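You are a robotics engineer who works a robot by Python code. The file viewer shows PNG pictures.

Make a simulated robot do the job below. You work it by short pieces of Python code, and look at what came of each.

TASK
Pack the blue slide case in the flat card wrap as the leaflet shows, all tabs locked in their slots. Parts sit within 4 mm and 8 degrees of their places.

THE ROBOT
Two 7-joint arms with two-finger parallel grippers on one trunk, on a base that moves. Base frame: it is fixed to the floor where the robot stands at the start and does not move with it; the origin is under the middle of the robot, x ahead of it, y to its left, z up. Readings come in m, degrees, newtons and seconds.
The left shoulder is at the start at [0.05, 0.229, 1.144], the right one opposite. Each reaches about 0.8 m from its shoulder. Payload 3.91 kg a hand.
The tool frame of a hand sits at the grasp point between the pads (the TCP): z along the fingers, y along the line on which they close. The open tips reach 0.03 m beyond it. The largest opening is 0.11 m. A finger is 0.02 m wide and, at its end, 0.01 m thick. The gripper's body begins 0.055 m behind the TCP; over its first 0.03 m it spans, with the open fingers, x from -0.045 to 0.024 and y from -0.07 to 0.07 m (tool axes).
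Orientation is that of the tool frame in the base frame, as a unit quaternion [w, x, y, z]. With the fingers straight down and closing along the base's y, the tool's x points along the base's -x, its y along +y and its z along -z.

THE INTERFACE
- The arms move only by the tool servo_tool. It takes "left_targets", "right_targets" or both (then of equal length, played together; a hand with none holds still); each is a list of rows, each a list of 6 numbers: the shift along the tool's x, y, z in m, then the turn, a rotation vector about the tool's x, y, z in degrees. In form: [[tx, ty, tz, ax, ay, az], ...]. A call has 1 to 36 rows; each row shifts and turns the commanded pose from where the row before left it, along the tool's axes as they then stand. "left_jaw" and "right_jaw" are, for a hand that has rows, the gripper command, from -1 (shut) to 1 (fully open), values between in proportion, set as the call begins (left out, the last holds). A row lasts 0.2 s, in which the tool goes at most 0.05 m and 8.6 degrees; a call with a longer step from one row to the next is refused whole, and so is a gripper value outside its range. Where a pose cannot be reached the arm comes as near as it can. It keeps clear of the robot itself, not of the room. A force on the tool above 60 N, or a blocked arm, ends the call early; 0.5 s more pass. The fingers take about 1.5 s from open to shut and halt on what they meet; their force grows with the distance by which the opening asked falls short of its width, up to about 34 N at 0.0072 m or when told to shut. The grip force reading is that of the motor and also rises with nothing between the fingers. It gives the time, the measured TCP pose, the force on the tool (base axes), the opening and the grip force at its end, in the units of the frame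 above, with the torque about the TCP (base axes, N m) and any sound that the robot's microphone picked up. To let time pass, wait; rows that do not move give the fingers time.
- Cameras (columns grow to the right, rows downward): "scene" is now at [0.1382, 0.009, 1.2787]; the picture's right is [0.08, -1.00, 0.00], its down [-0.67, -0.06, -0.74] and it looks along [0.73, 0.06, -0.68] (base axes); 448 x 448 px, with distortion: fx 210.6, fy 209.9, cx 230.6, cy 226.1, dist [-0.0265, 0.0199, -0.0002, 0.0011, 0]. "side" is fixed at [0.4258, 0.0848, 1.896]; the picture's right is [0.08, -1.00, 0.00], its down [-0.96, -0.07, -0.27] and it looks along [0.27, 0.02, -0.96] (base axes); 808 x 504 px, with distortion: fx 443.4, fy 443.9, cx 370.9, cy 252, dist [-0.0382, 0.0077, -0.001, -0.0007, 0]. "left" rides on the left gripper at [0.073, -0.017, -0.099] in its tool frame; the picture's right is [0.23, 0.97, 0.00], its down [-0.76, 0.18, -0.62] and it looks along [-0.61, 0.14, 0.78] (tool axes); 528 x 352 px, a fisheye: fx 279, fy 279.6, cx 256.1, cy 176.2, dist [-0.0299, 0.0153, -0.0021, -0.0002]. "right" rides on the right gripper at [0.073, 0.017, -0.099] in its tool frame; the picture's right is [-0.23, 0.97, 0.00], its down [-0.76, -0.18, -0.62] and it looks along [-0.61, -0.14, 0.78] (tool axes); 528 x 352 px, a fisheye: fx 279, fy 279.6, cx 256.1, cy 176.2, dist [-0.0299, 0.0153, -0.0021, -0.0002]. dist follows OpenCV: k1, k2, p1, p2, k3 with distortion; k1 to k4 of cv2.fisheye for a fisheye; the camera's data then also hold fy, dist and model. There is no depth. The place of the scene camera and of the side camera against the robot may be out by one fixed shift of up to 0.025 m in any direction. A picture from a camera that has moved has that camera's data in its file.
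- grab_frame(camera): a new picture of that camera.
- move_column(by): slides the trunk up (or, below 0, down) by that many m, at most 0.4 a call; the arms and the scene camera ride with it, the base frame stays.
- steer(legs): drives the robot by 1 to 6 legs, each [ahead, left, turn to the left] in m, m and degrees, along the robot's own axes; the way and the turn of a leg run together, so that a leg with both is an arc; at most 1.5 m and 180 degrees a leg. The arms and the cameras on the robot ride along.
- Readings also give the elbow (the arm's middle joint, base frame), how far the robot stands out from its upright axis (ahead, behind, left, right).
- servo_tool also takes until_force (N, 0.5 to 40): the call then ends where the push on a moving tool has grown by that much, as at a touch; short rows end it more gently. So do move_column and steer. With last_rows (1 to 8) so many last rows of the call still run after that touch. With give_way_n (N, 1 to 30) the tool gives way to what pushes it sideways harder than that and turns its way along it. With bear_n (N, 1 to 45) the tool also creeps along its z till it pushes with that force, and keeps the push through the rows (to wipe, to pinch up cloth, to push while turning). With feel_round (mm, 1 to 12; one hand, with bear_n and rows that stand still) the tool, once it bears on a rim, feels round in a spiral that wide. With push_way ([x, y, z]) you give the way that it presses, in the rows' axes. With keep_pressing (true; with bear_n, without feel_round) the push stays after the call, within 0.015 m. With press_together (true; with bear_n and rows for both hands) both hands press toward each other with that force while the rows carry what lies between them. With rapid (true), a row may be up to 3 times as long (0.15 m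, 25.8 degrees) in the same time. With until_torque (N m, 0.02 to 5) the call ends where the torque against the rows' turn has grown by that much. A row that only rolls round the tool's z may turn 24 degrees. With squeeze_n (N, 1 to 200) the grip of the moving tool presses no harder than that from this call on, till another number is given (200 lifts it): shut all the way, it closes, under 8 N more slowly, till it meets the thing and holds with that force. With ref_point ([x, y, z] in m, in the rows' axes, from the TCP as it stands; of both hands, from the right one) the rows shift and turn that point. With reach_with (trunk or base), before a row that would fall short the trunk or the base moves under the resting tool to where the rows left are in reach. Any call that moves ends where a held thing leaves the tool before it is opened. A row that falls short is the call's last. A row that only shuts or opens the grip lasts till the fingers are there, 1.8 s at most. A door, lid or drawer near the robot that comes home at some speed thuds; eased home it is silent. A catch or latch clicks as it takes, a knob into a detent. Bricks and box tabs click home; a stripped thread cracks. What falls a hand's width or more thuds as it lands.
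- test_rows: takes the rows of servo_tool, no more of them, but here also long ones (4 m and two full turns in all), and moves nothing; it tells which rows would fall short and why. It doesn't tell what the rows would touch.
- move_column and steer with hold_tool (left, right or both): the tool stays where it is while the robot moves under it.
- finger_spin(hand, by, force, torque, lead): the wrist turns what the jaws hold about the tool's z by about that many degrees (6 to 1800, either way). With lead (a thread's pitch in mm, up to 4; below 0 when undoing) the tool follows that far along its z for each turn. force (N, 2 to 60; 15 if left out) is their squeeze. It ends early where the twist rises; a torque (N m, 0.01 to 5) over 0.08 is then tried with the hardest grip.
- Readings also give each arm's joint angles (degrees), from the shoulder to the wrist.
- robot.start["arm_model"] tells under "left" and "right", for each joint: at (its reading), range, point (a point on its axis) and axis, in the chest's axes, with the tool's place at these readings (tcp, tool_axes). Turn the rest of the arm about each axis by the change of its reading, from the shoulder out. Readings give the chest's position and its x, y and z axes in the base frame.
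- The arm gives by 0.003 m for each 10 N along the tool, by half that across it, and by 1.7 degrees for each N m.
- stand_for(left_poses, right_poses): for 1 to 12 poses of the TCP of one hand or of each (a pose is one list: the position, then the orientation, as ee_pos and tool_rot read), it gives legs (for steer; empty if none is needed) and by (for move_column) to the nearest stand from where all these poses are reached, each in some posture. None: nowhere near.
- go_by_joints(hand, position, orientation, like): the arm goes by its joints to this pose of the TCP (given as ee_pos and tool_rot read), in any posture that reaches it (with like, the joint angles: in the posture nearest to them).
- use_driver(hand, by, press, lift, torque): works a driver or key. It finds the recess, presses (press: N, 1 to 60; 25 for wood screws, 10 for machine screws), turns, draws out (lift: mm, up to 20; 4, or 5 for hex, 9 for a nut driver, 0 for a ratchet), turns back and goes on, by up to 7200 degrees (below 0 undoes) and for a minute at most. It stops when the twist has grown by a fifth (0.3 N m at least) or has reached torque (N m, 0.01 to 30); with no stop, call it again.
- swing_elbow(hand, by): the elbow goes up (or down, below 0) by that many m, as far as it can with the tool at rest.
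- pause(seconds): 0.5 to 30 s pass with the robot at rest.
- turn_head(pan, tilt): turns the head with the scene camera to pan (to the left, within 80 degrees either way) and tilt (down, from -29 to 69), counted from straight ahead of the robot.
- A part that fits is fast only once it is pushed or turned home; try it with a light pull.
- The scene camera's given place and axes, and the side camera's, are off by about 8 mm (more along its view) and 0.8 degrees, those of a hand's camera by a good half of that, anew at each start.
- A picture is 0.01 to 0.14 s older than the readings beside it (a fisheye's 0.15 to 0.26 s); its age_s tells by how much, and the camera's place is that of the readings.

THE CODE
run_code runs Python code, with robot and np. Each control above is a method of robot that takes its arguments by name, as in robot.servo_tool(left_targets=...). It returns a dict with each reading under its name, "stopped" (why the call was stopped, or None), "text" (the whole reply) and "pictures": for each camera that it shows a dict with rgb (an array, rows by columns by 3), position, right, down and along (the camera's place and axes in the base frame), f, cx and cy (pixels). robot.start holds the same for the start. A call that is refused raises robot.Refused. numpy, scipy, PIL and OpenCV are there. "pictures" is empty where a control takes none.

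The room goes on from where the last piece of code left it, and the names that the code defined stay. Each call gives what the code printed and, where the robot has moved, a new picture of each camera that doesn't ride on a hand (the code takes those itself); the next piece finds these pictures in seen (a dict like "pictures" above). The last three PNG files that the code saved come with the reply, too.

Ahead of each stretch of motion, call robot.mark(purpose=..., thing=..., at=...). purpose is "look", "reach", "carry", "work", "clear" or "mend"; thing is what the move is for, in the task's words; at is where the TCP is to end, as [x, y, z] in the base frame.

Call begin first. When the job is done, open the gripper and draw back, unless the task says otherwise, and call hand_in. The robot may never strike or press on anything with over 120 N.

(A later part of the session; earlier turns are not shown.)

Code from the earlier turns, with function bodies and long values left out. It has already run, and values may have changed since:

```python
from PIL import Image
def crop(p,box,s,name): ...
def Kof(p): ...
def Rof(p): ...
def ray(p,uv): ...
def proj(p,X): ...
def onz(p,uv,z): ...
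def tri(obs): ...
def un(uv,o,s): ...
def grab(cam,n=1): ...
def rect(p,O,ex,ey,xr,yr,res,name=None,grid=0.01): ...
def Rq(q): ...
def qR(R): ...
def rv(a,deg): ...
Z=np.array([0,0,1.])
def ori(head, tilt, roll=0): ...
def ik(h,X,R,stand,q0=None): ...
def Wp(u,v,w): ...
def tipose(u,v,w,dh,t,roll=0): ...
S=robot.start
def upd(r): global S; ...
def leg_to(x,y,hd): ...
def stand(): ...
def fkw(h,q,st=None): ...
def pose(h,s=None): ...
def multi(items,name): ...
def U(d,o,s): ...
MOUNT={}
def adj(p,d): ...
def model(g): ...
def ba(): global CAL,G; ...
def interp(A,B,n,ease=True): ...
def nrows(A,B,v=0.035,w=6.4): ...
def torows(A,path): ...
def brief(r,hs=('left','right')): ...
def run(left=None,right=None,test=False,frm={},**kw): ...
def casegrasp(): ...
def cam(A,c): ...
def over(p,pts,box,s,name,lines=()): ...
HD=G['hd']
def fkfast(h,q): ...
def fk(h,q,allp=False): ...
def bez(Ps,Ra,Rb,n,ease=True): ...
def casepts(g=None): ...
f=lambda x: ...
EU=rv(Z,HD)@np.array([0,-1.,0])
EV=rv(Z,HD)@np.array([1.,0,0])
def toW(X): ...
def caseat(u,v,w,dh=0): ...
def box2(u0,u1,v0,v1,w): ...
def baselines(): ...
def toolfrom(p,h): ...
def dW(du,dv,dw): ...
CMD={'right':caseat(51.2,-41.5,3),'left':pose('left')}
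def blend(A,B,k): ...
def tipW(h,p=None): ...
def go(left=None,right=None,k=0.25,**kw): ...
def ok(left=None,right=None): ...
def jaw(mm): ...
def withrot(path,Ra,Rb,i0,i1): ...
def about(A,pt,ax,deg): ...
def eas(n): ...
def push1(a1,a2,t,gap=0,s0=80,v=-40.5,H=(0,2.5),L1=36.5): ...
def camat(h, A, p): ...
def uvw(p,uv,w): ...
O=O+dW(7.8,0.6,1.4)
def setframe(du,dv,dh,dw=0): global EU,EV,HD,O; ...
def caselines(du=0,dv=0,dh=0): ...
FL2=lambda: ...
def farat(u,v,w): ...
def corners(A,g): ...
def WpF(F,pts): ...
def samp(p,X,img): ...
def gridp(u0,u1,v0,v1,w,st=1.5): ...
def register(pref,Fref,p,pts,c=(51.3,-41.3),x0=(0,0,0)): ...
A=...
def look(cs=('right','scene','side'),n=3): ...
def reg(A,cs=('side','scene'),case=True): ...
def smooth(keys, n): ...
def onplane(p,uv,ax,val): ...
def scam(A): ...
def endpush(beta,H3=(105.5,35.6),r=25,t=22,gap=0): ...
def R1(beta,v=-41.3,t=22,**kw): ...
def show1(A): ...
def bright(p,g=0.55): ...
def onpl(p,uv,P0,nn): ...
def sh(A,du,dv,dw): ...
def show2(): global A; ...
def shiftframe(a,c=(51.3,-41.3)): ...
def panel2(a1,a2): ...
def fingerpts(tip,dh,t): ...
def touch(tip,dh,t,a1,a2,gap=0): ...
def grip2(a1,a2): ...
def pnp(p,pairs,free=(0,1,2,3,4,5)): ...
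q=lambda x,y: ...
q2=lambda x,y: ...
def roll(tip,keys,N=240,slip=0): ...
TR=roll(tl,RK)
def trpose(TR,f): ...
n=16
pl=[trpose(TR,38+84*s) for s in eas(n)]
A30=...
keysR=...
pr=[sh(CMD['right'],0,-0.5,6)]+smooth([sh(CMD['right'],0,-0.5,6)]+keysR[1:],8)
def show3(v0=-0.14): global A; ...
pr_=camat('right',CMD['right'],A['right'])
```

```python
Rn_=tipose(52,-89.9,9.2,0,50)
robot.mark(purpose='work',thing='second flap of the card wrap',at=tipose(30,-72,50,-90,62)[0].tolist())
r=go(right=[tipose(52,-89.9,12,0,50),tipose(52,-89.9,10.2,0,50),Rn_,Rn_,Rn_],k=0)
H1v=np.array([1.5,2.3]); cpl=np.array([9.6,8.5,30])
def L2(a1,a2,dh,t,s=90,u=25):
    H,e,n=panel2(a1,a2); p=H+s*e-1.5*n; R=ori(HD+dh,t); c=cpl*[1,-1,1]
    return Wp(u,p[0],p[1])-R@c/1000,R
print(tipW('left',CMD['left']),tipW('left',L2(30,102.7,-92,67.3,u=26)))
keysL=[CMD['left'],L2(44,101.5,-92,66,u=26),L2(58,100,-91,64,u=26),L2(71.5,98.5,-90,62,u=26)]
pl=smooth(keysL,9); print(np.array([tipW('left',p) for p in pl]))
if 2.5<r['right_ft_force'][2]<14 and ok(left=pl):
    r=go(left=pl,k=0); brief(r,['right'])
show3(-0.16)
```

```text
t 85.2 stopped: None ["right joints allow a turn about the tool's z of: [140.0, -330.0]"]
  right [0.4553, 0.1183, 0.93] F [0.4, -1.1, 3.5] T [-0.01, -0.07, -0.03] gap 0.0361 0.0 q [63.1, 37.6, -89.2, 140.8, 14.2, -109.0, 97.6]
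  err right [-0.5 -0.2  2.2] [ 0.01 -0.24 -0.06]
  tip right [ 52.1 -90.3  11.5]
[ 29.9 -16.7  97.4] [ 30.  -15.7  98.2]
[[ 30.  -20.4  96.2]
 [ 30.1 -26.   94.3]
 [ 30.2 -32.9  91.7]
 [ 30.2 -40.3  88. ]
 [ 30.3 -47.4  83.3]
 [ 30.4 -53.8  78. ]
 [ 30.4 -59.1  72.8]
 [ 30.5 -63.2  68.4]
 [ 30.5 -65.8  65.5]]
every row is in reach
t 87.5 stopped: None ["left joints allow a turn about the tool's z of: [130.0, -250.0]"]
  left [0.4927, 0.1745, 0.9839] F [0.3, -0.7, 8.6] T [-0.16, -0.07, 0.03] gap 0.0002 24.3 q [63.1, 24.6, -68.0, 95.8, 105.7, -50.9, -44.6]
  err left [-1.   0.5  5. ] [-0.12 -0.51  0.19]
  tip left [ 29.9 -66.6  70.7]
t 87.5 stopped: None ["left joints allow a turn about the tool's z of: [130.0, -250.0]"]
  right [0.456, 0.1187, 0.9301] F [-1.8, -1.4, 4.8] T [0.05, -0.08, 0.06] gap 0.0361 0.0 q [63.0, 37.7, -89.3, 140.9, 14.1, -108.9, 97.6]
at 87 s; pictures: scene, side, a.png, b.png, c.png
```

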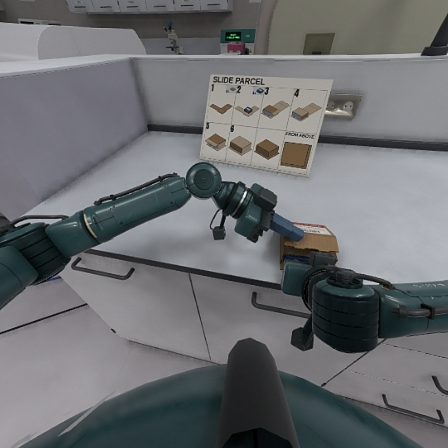

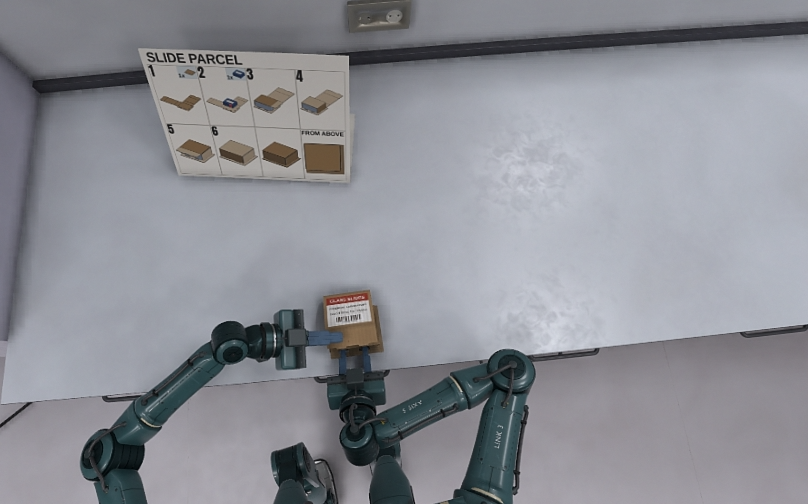

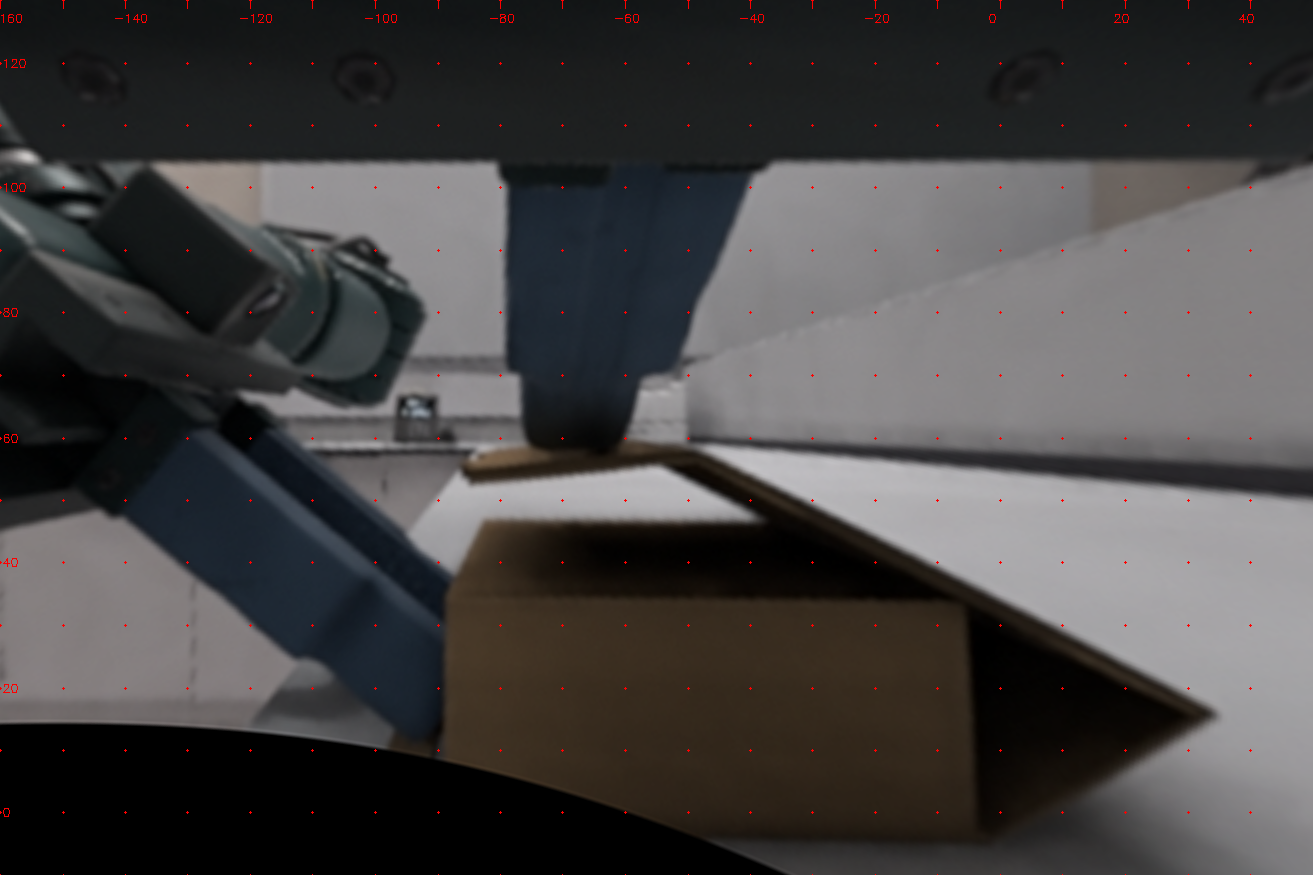

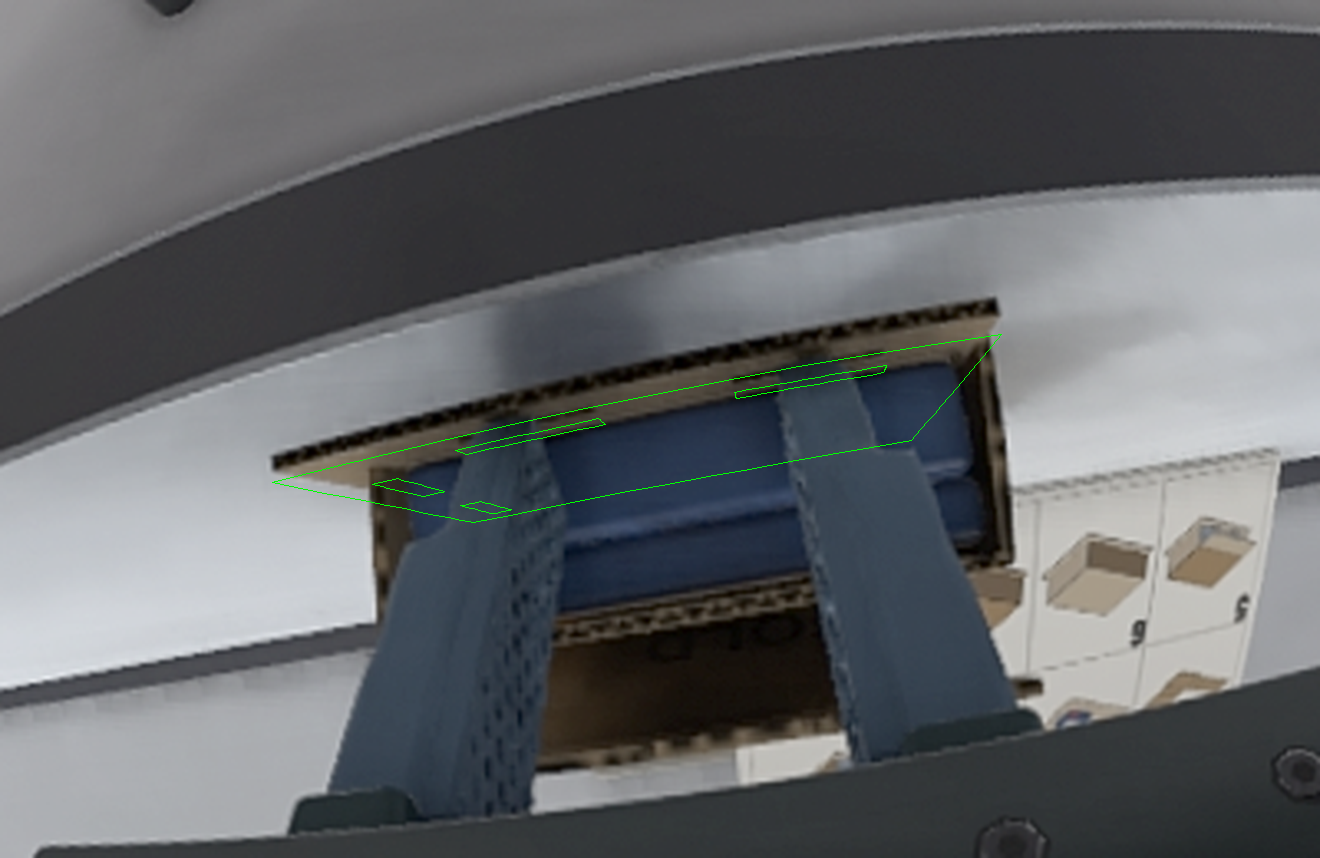

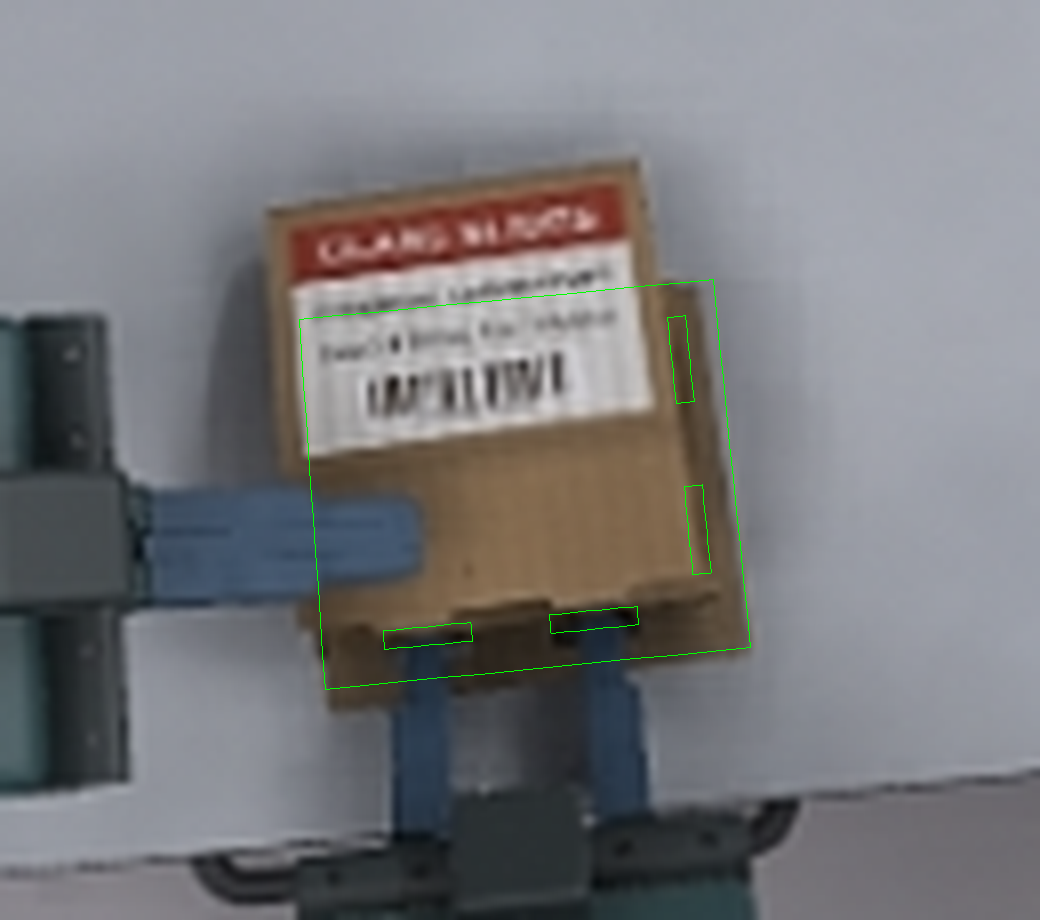

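```python
A31=A
def Lpinch(tip,phi,t=75):
    R=rv(EU,phi-90)@ori(HD-90,t); return Wp(*tip)-0.03*R[:,2],R
keysL=[CMD['left'],tipose(30,-62,82,-90,63),Lpinch((28,-44,106),96,66),Lpinch((12,-22,120),106,70),Lpinch((-14,-12,112),116,73),Lpinch((-24,-8,95),122,75)]
pl=smooth(keysL,11)
print(np.array([np.r_[tipW('left',p),toW(p[0]+p[1]@MOUNT['left']['position']).round()] for p in pl]))
if ok(left=pl):
    robot.mark(purpose='mend',thing='second flap of the card wrap, to raise its wall',at=pl[-1][0].tolist())
    r=go(left=pl); brief(r,['right'])
    show3(-0.13)
    crop(bright(A['left'],0.6),(0,0,528,352),2.5,'c.png')
```

```text
[[  30.3  -64.7   71.9 -118.   -82.    67. ]
 [  30.   -62.3   81.2 -118.   -79.    75. ]
 [  30.   -56.5   92.1 -118.   -73.    82. ]
 [  28.9  -47.2  103.  -119.   -63.    88. ]
 [  24.2  -35.5  112.8 -123.   -49.    92. ]
 [  15.1  -24.4  119.2 -132.   -35.    93. ]
 [   2.5  -17.2  119.8 -144.   -24.    89. ]
 [  -9.5  -13.3  115.3 -155.   -16.    81. ]
 [ -17.4  -10.9  108.  -162.   -10.    70. ]
 [ -21.7   -9.1  100.4 -166.    -6.    61. ]
 [ -24.    -8.    95.  -168.    -3.    54. ]]
every row is in reach
t 90.0 stopped: None ["left joints allow a turn about the tool's z of: [80.0, -290.0]"]
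  left [0.5376, 0.2394, 1.0001] F [0.1, -1.0, 0.2] T [0.01, -0.04, 0.0] gap 0.0002 23.5 q [51.9, 26.1, -52.0, 89.1, 113.6, -51.2, -90.9]
  err left [ 1.  -0.1 -0.8] [ 0.12  0.29 -0.16]
  tip left [-23.8  -7.   94. ]
t 90.0 stopped: None ["left joints allow a turn about the tool's z of: [80.0, -290.0]"]
  right [0.4562, 0.1187, 0.9301] F [-1.0, -0.1, 3.3] T [0.01, -0.06, 0.05] gap 0.0361 0.1 q [63.1, 37.7, -89.2, 141.0, 14.3, -108.9, 97.6]
at 90 s; pictures: scene, side, a.png, b.png, c.png
```

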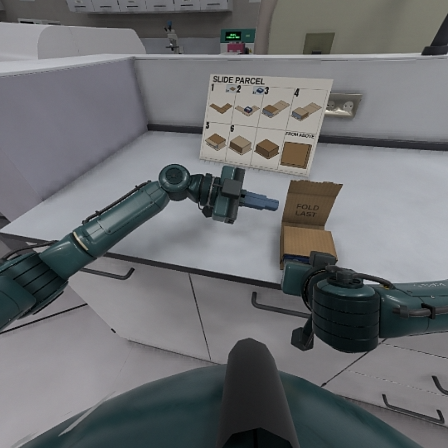

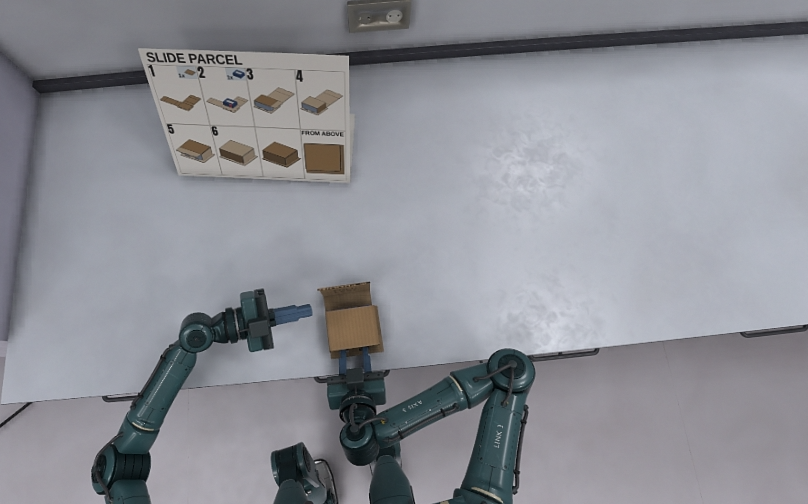

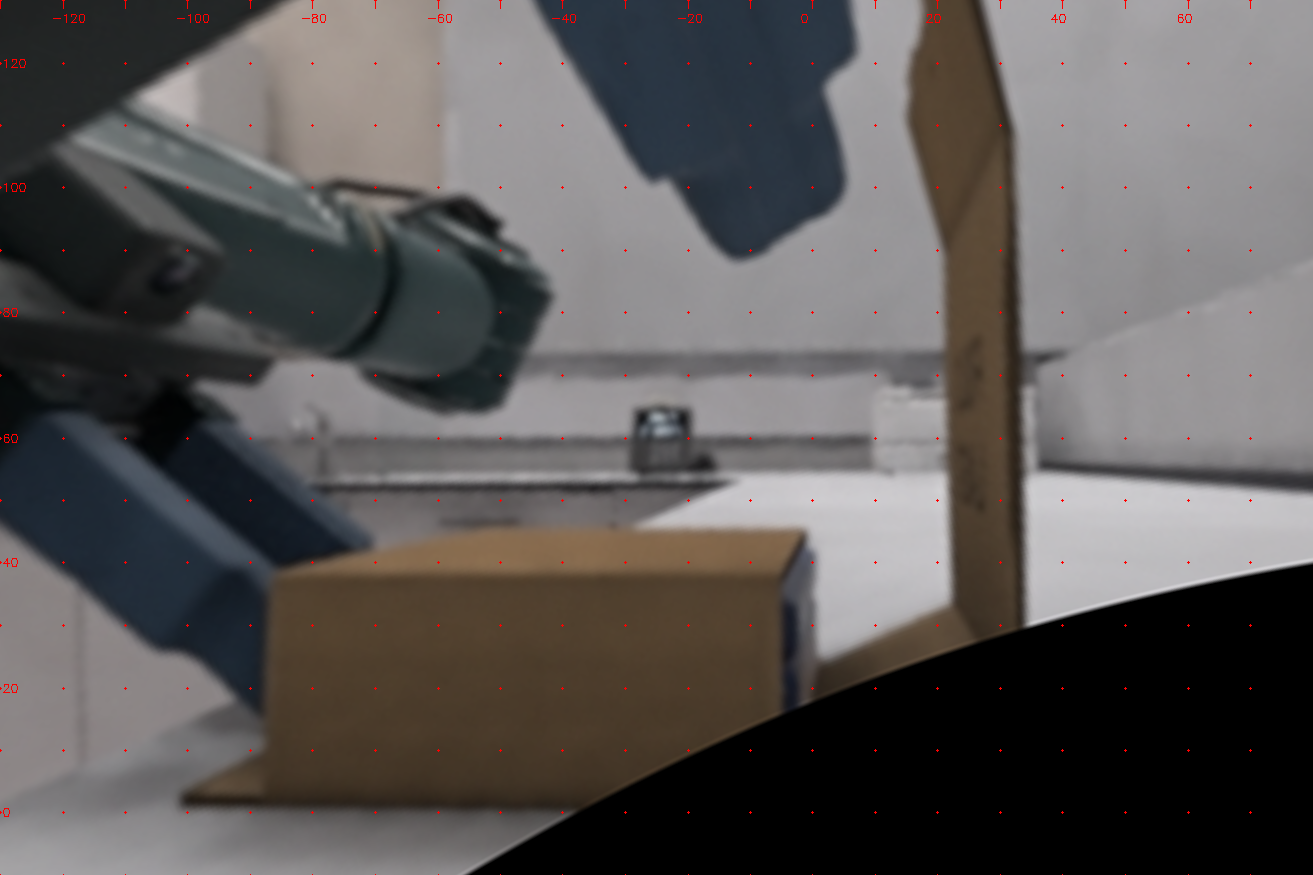

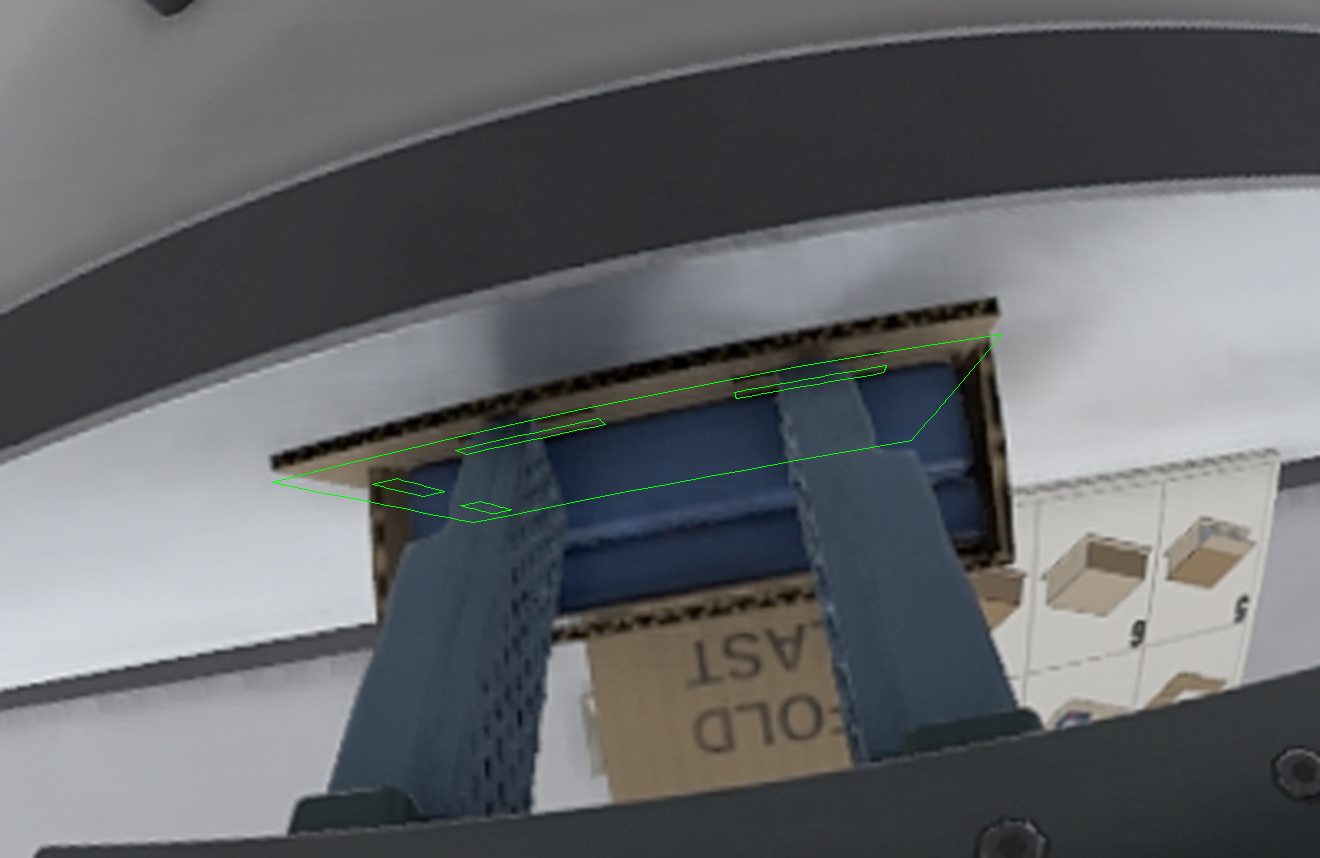

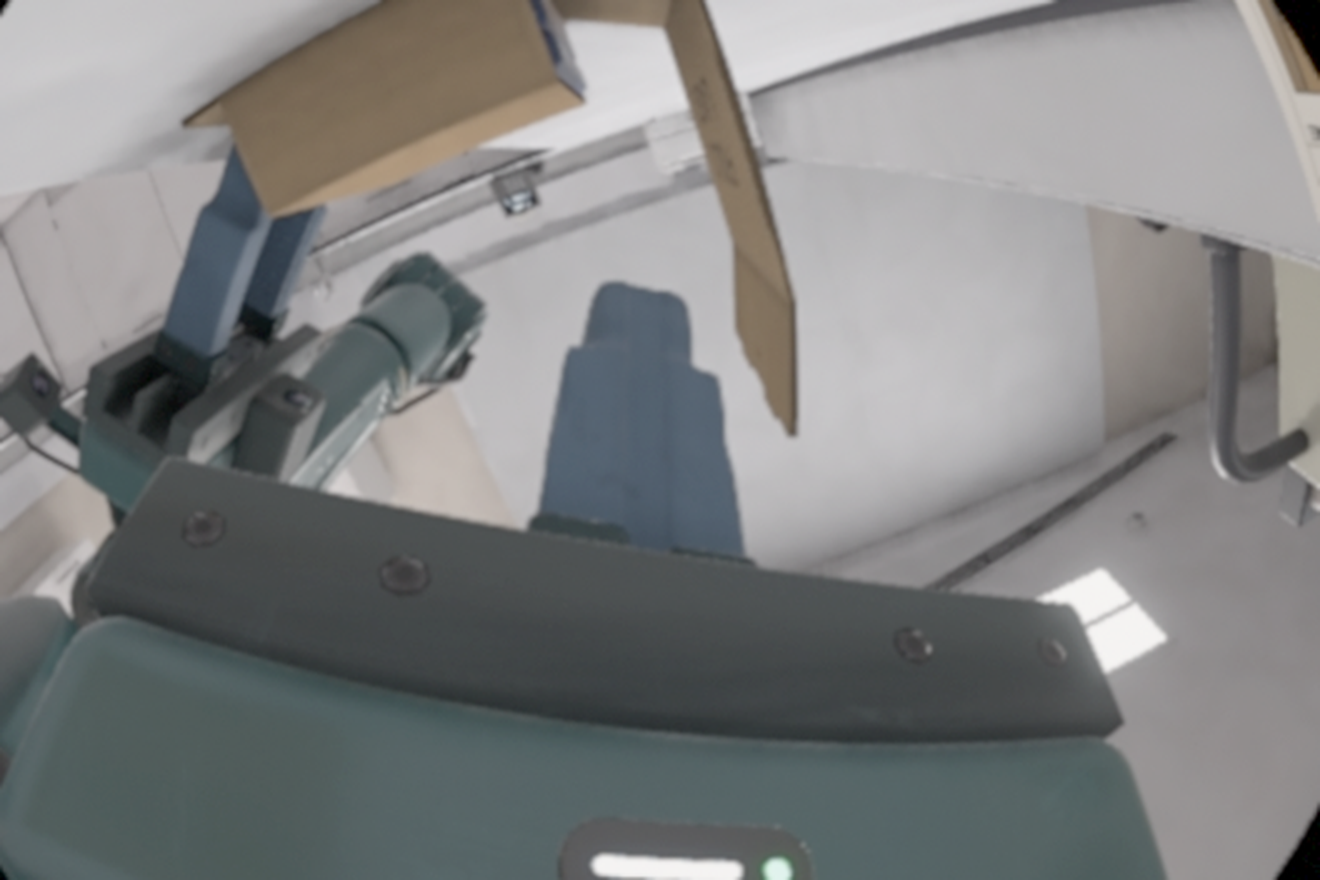

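```python
show3(-0.13); brief(S); print(tipW('left'),tipW('right'))
```

```text
t 90.0 stopped: None ["left joints allow a turn about the tool's z of: [80.0, -290.0]"]
  left [0.5376, 0.2394, 1.0001] F [0.1, -1.0, 0.2] T [0.01, -0.04, 0.0] gap 0.0002 23.5 q [51.9, 26.1, -52.0, 89.1, 113.6, -51.2, -90.9]
  right [0.4562, 0.1187, 0.9301] F [-1.0, -0.1, 3.3] T [0.01, -0.06, 0.05] gap 0.0361 0.1 q [63.1, 37.7, -89.2, 141.0, 14.3, -108.9, 97.6]
[-23.8  -7.   94. ] [ 51.9 -89.3  11.6]
at 90 s; pictures: a.png, b.png, c.png
```

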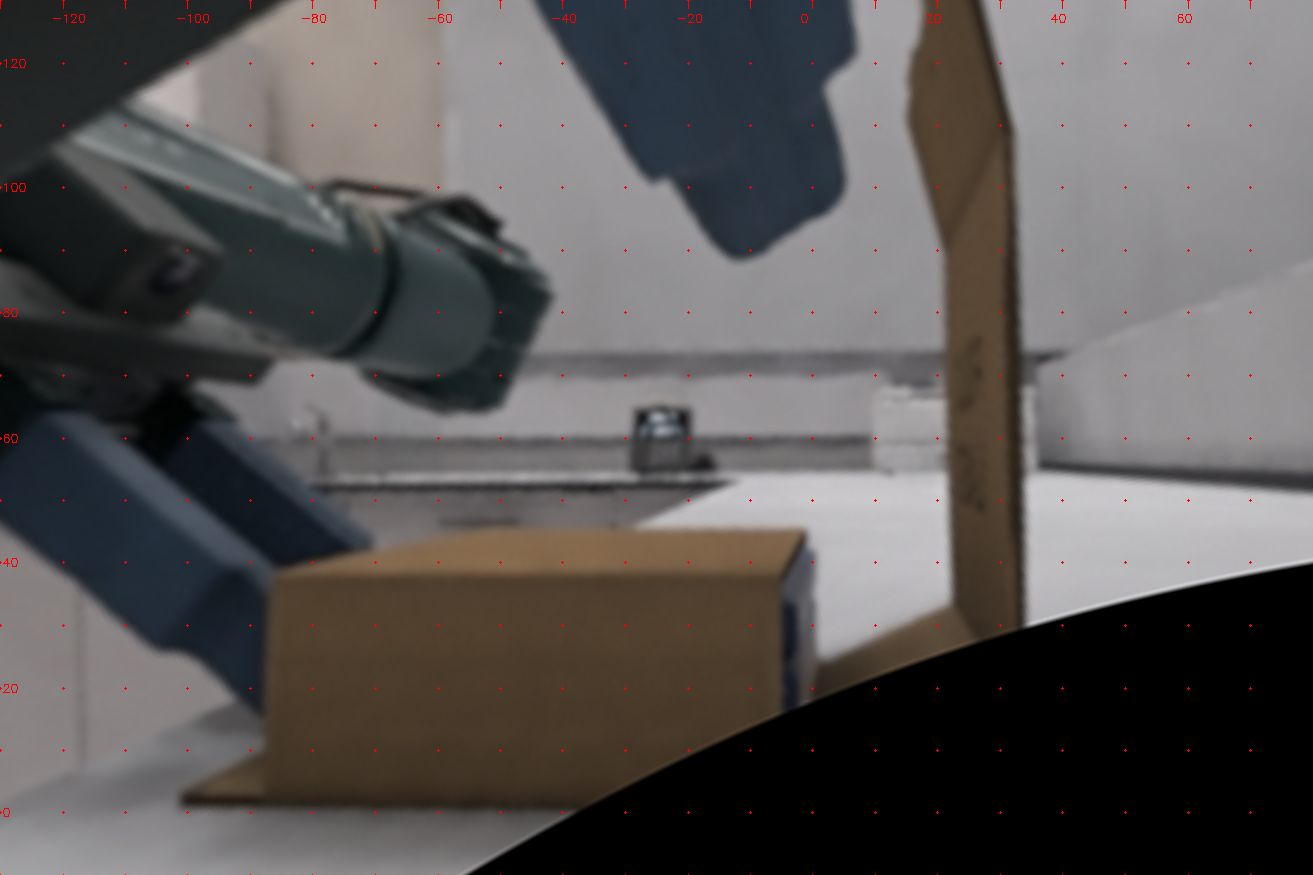

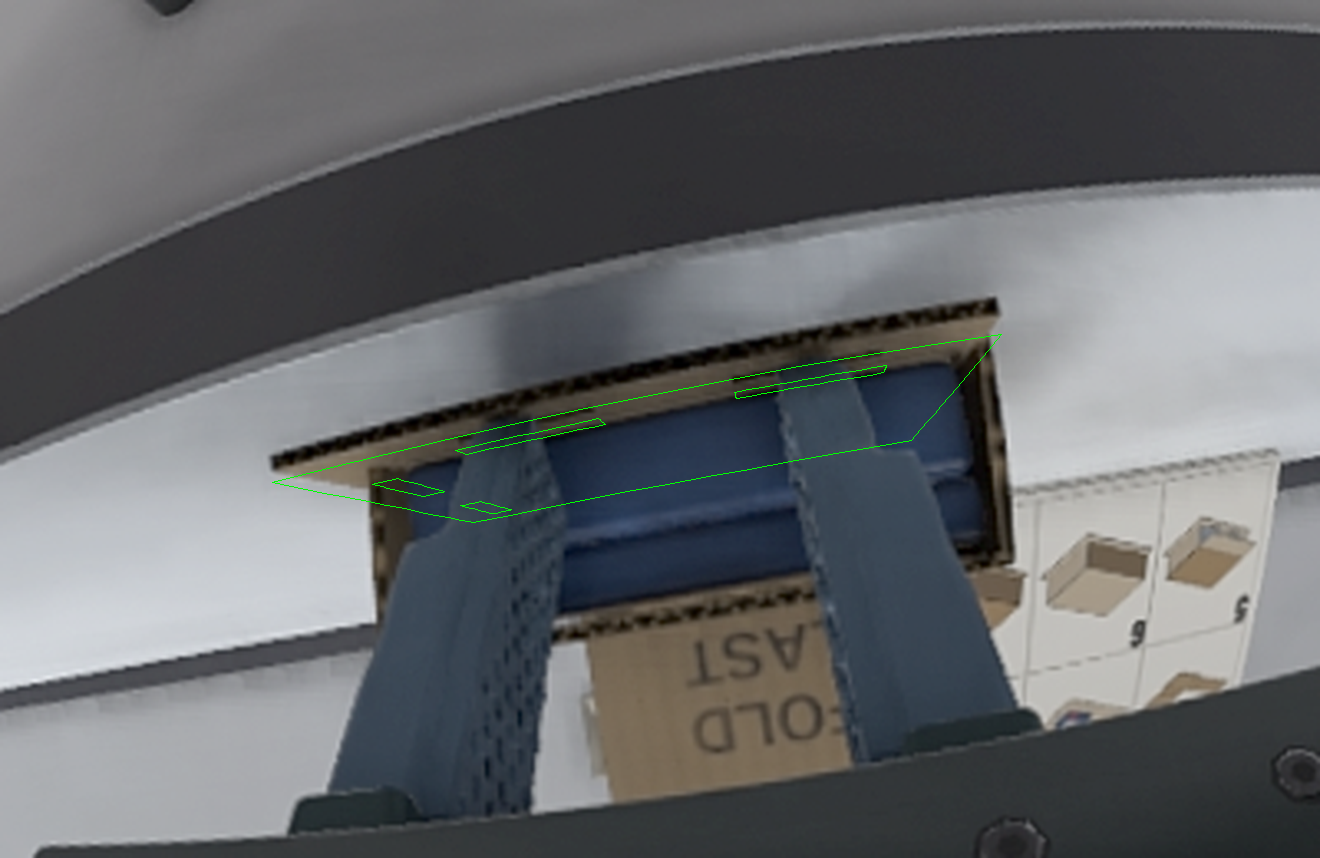

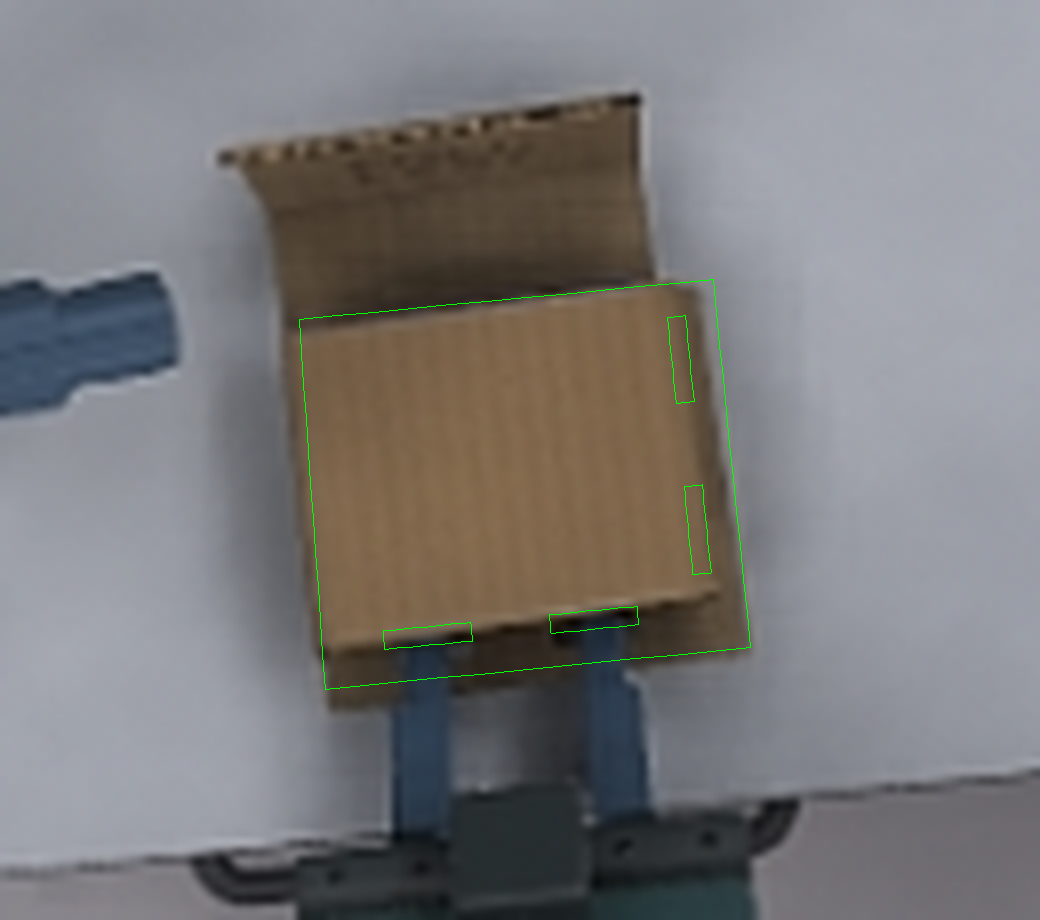

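```python
Oold,HDold=O.copy(),HD
shiftframe(np.array([0,-3.0,1.4]))
print(O,HD,tipW('left',CMD['left']),tipW('right',CMD['right']))
def sleevelines():
    P=lambda u,v,w:Wp(u,v,w); L=[]
    for v in (-82.8,0.2):
        L+=[(P(-1.5,v,1.5),P(-1.5,v,38)),(P(-1.5,v,38),P(106,v,38)),(P(106,v,38),P(106,v,3))]
    L+=[(P(-1.5,-82.8,38),P(-1.5,0.2,38)),(P(106,-82.8,38),P(106,0.2,38))]
    return L
over(bright(camat('left',CMD['left'],A['left']),0.7),[],(100,0,500,260),3.3,'a.png',list(baselines())+sleevelines())
over(bright(camat('right',pose('right'),A['right']),0.7),[],(100,40,420,240),4,'b.png',list(baselines())+sleevelines())
over(cam(A,'side'),[],(290,270,420,385),8,'c.png',list(baselines())+sleevelines())
```

```text
[0.5534 0.1897 0.8993] 11.483937544433106 [-23.   -2.9  94.8] [ 50.9 -86.9   9.2]
at 90 s; pictures: a.png, b.png, c.png
```

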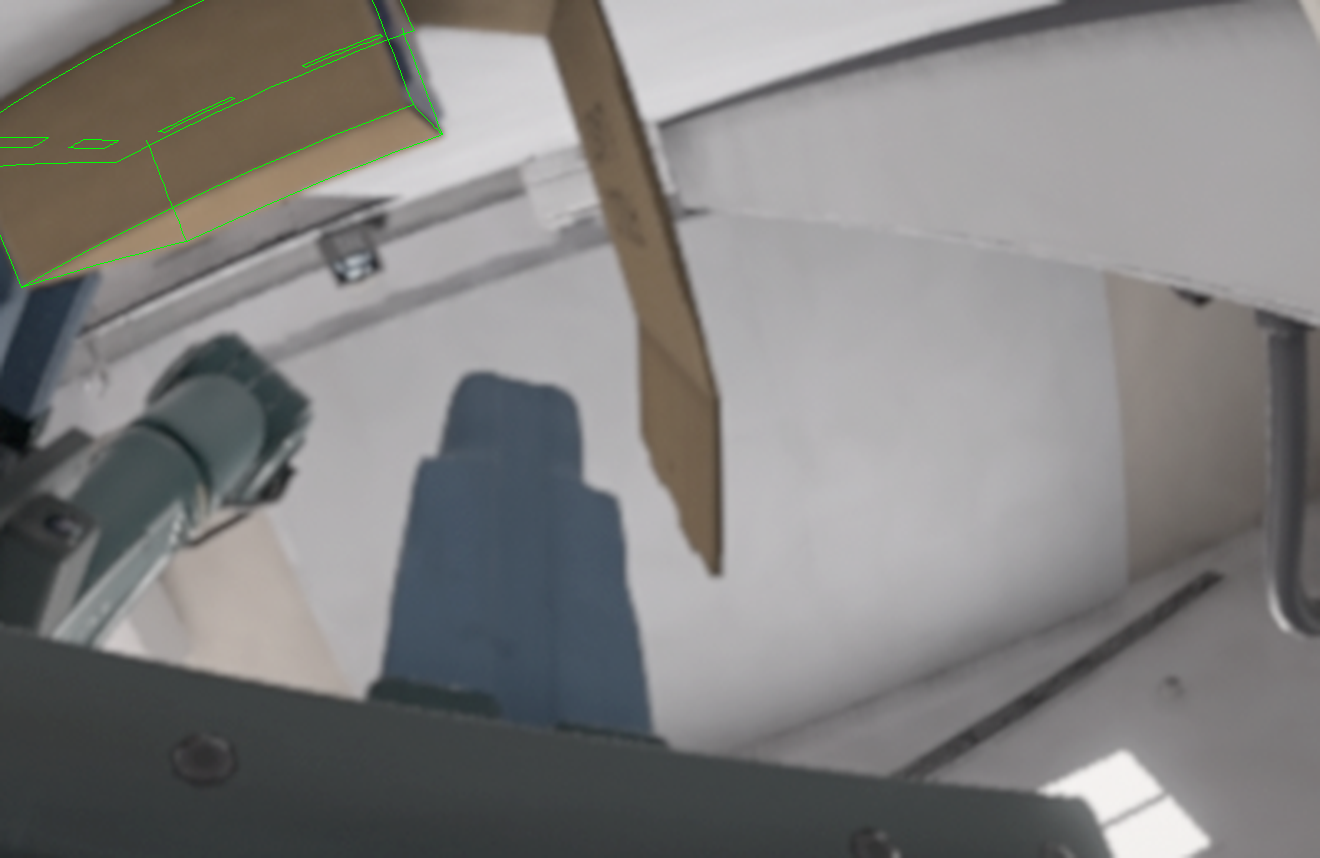

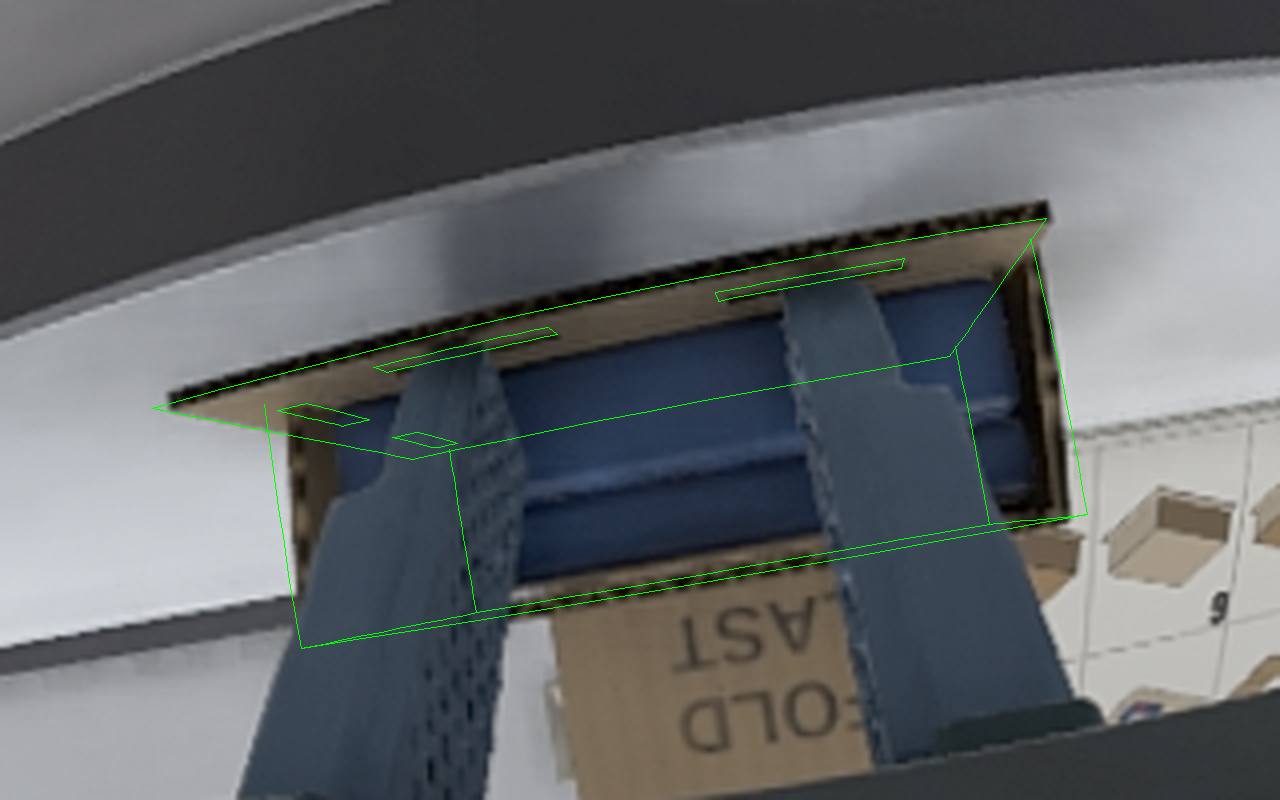

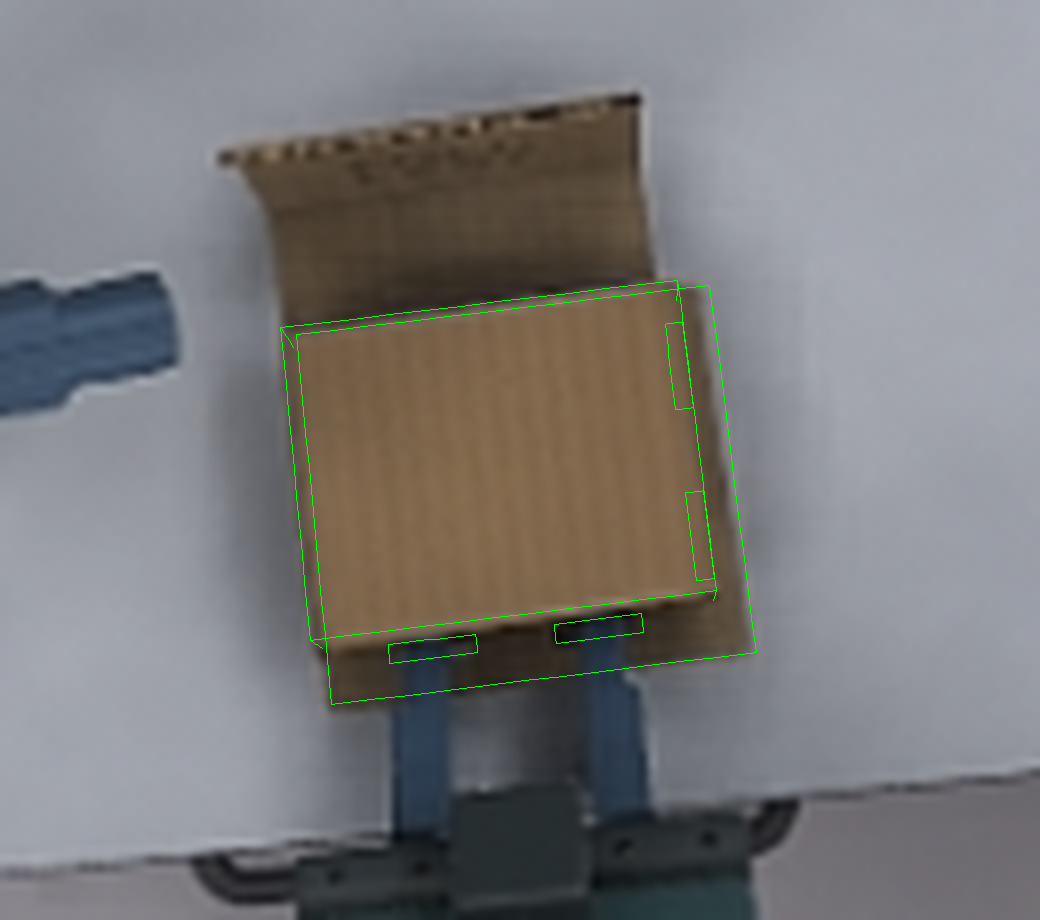

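```python
def Lp(c,t=54,rl=-5,dh=-93):
    # left pose whose near lower fingertip corner is at c
    R=rv(EU,rl)@ori(HD+dh,t); cs=[np.array([9.6,y,30.]) for y in (-9.5,9.5)]
    k=min(cs,key=lambda q:(R@q)@EV); return Wp(*c)-R@k/1000,R
P=Lp((28,45,28)); print(corners(P,0),tipW('left',P))
body=lambda P:np.array([toW(P[0]+P[1]@np.array([x,y,-55.])/1000) for x in (-45,24) for y in (-70,70)]).round(0)
print(body(P),toW(P[0]+P[1]@MOUNT['left']['position']))
K=[CMD['left'],Lp((-24,32,66),t=62,rl=5),Lp((-8,50,42),t=55,rl=-4),P]
pathL=smooth(K,10)
for p in pathL: c=corners(p,0); print(tipW('left',p),c[:,0].max(),c[:,1].min(),toW(p[0]+p[1]@MOUNT['left']['position']).round())
ok(left=pathL)
over(cam(A,'side'),[P[0]+P[1]@np.array([x,y,z])/1000 for x in (-45,24,73) for y in (-70,70) for z in (-55,-100,-200)],(100,130,600,440),2.6,'c.png',baselines())
Image.fromarray(A['scene']['rgb']).resize((896,896)).save('b.png')
```

```text
[[28.  44.5 28. ]
 [39.2 45.3 43.6]
 [28.5 54.5 27.2]
 [39.8 55.2 42.7]
 [28.5 54.5 27.2]
 [39.8 55.2 42.7]
 [29.  64.4 26.3]
 [40.3 65.2 41.8]] [34.1 54.8 34.9]
[[-12.  -5. 127.]
 [ -4. 134. 115.]
 [-52.  -8.  71.]
 [-45. 131.  59.]] [-114.1283   47.085    52.5397]
[-22.9   4.   92.7] -19.9 -9.2 [-168.    9.   57.]
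[-22.7  14.2  89.5] -19.1 1.4 [-169.   15.   61.]
[-21.8  26.3  84.5] -17.5 14.2 [-170.   22.   66.]
[-19.6  38.6  76.8] -14.6 27.5 [-169.   30.   70.]
[-14.6  50.1  65.9] -9.1 39.7 [-164.   41.   69.]
[-6.6 58.  54. ] -0.7 48.0 [-155.   49.   65.]
[ 4.4 60.7 45.2] 10.4 50.4 [-144.   53.   61.]
[16.5 59.4 40. ] 22.6 49.2 [-132.   51.   56.]
[27.  56.9 36.9] 33.1 46.6 [-121.   49.   54.]
[34.1 54.8 34.9] 40.3 44.5 [-114.   47.   53.]
every row is in reach
at 90 s; pictures: scene, side, c.png, b.png
```

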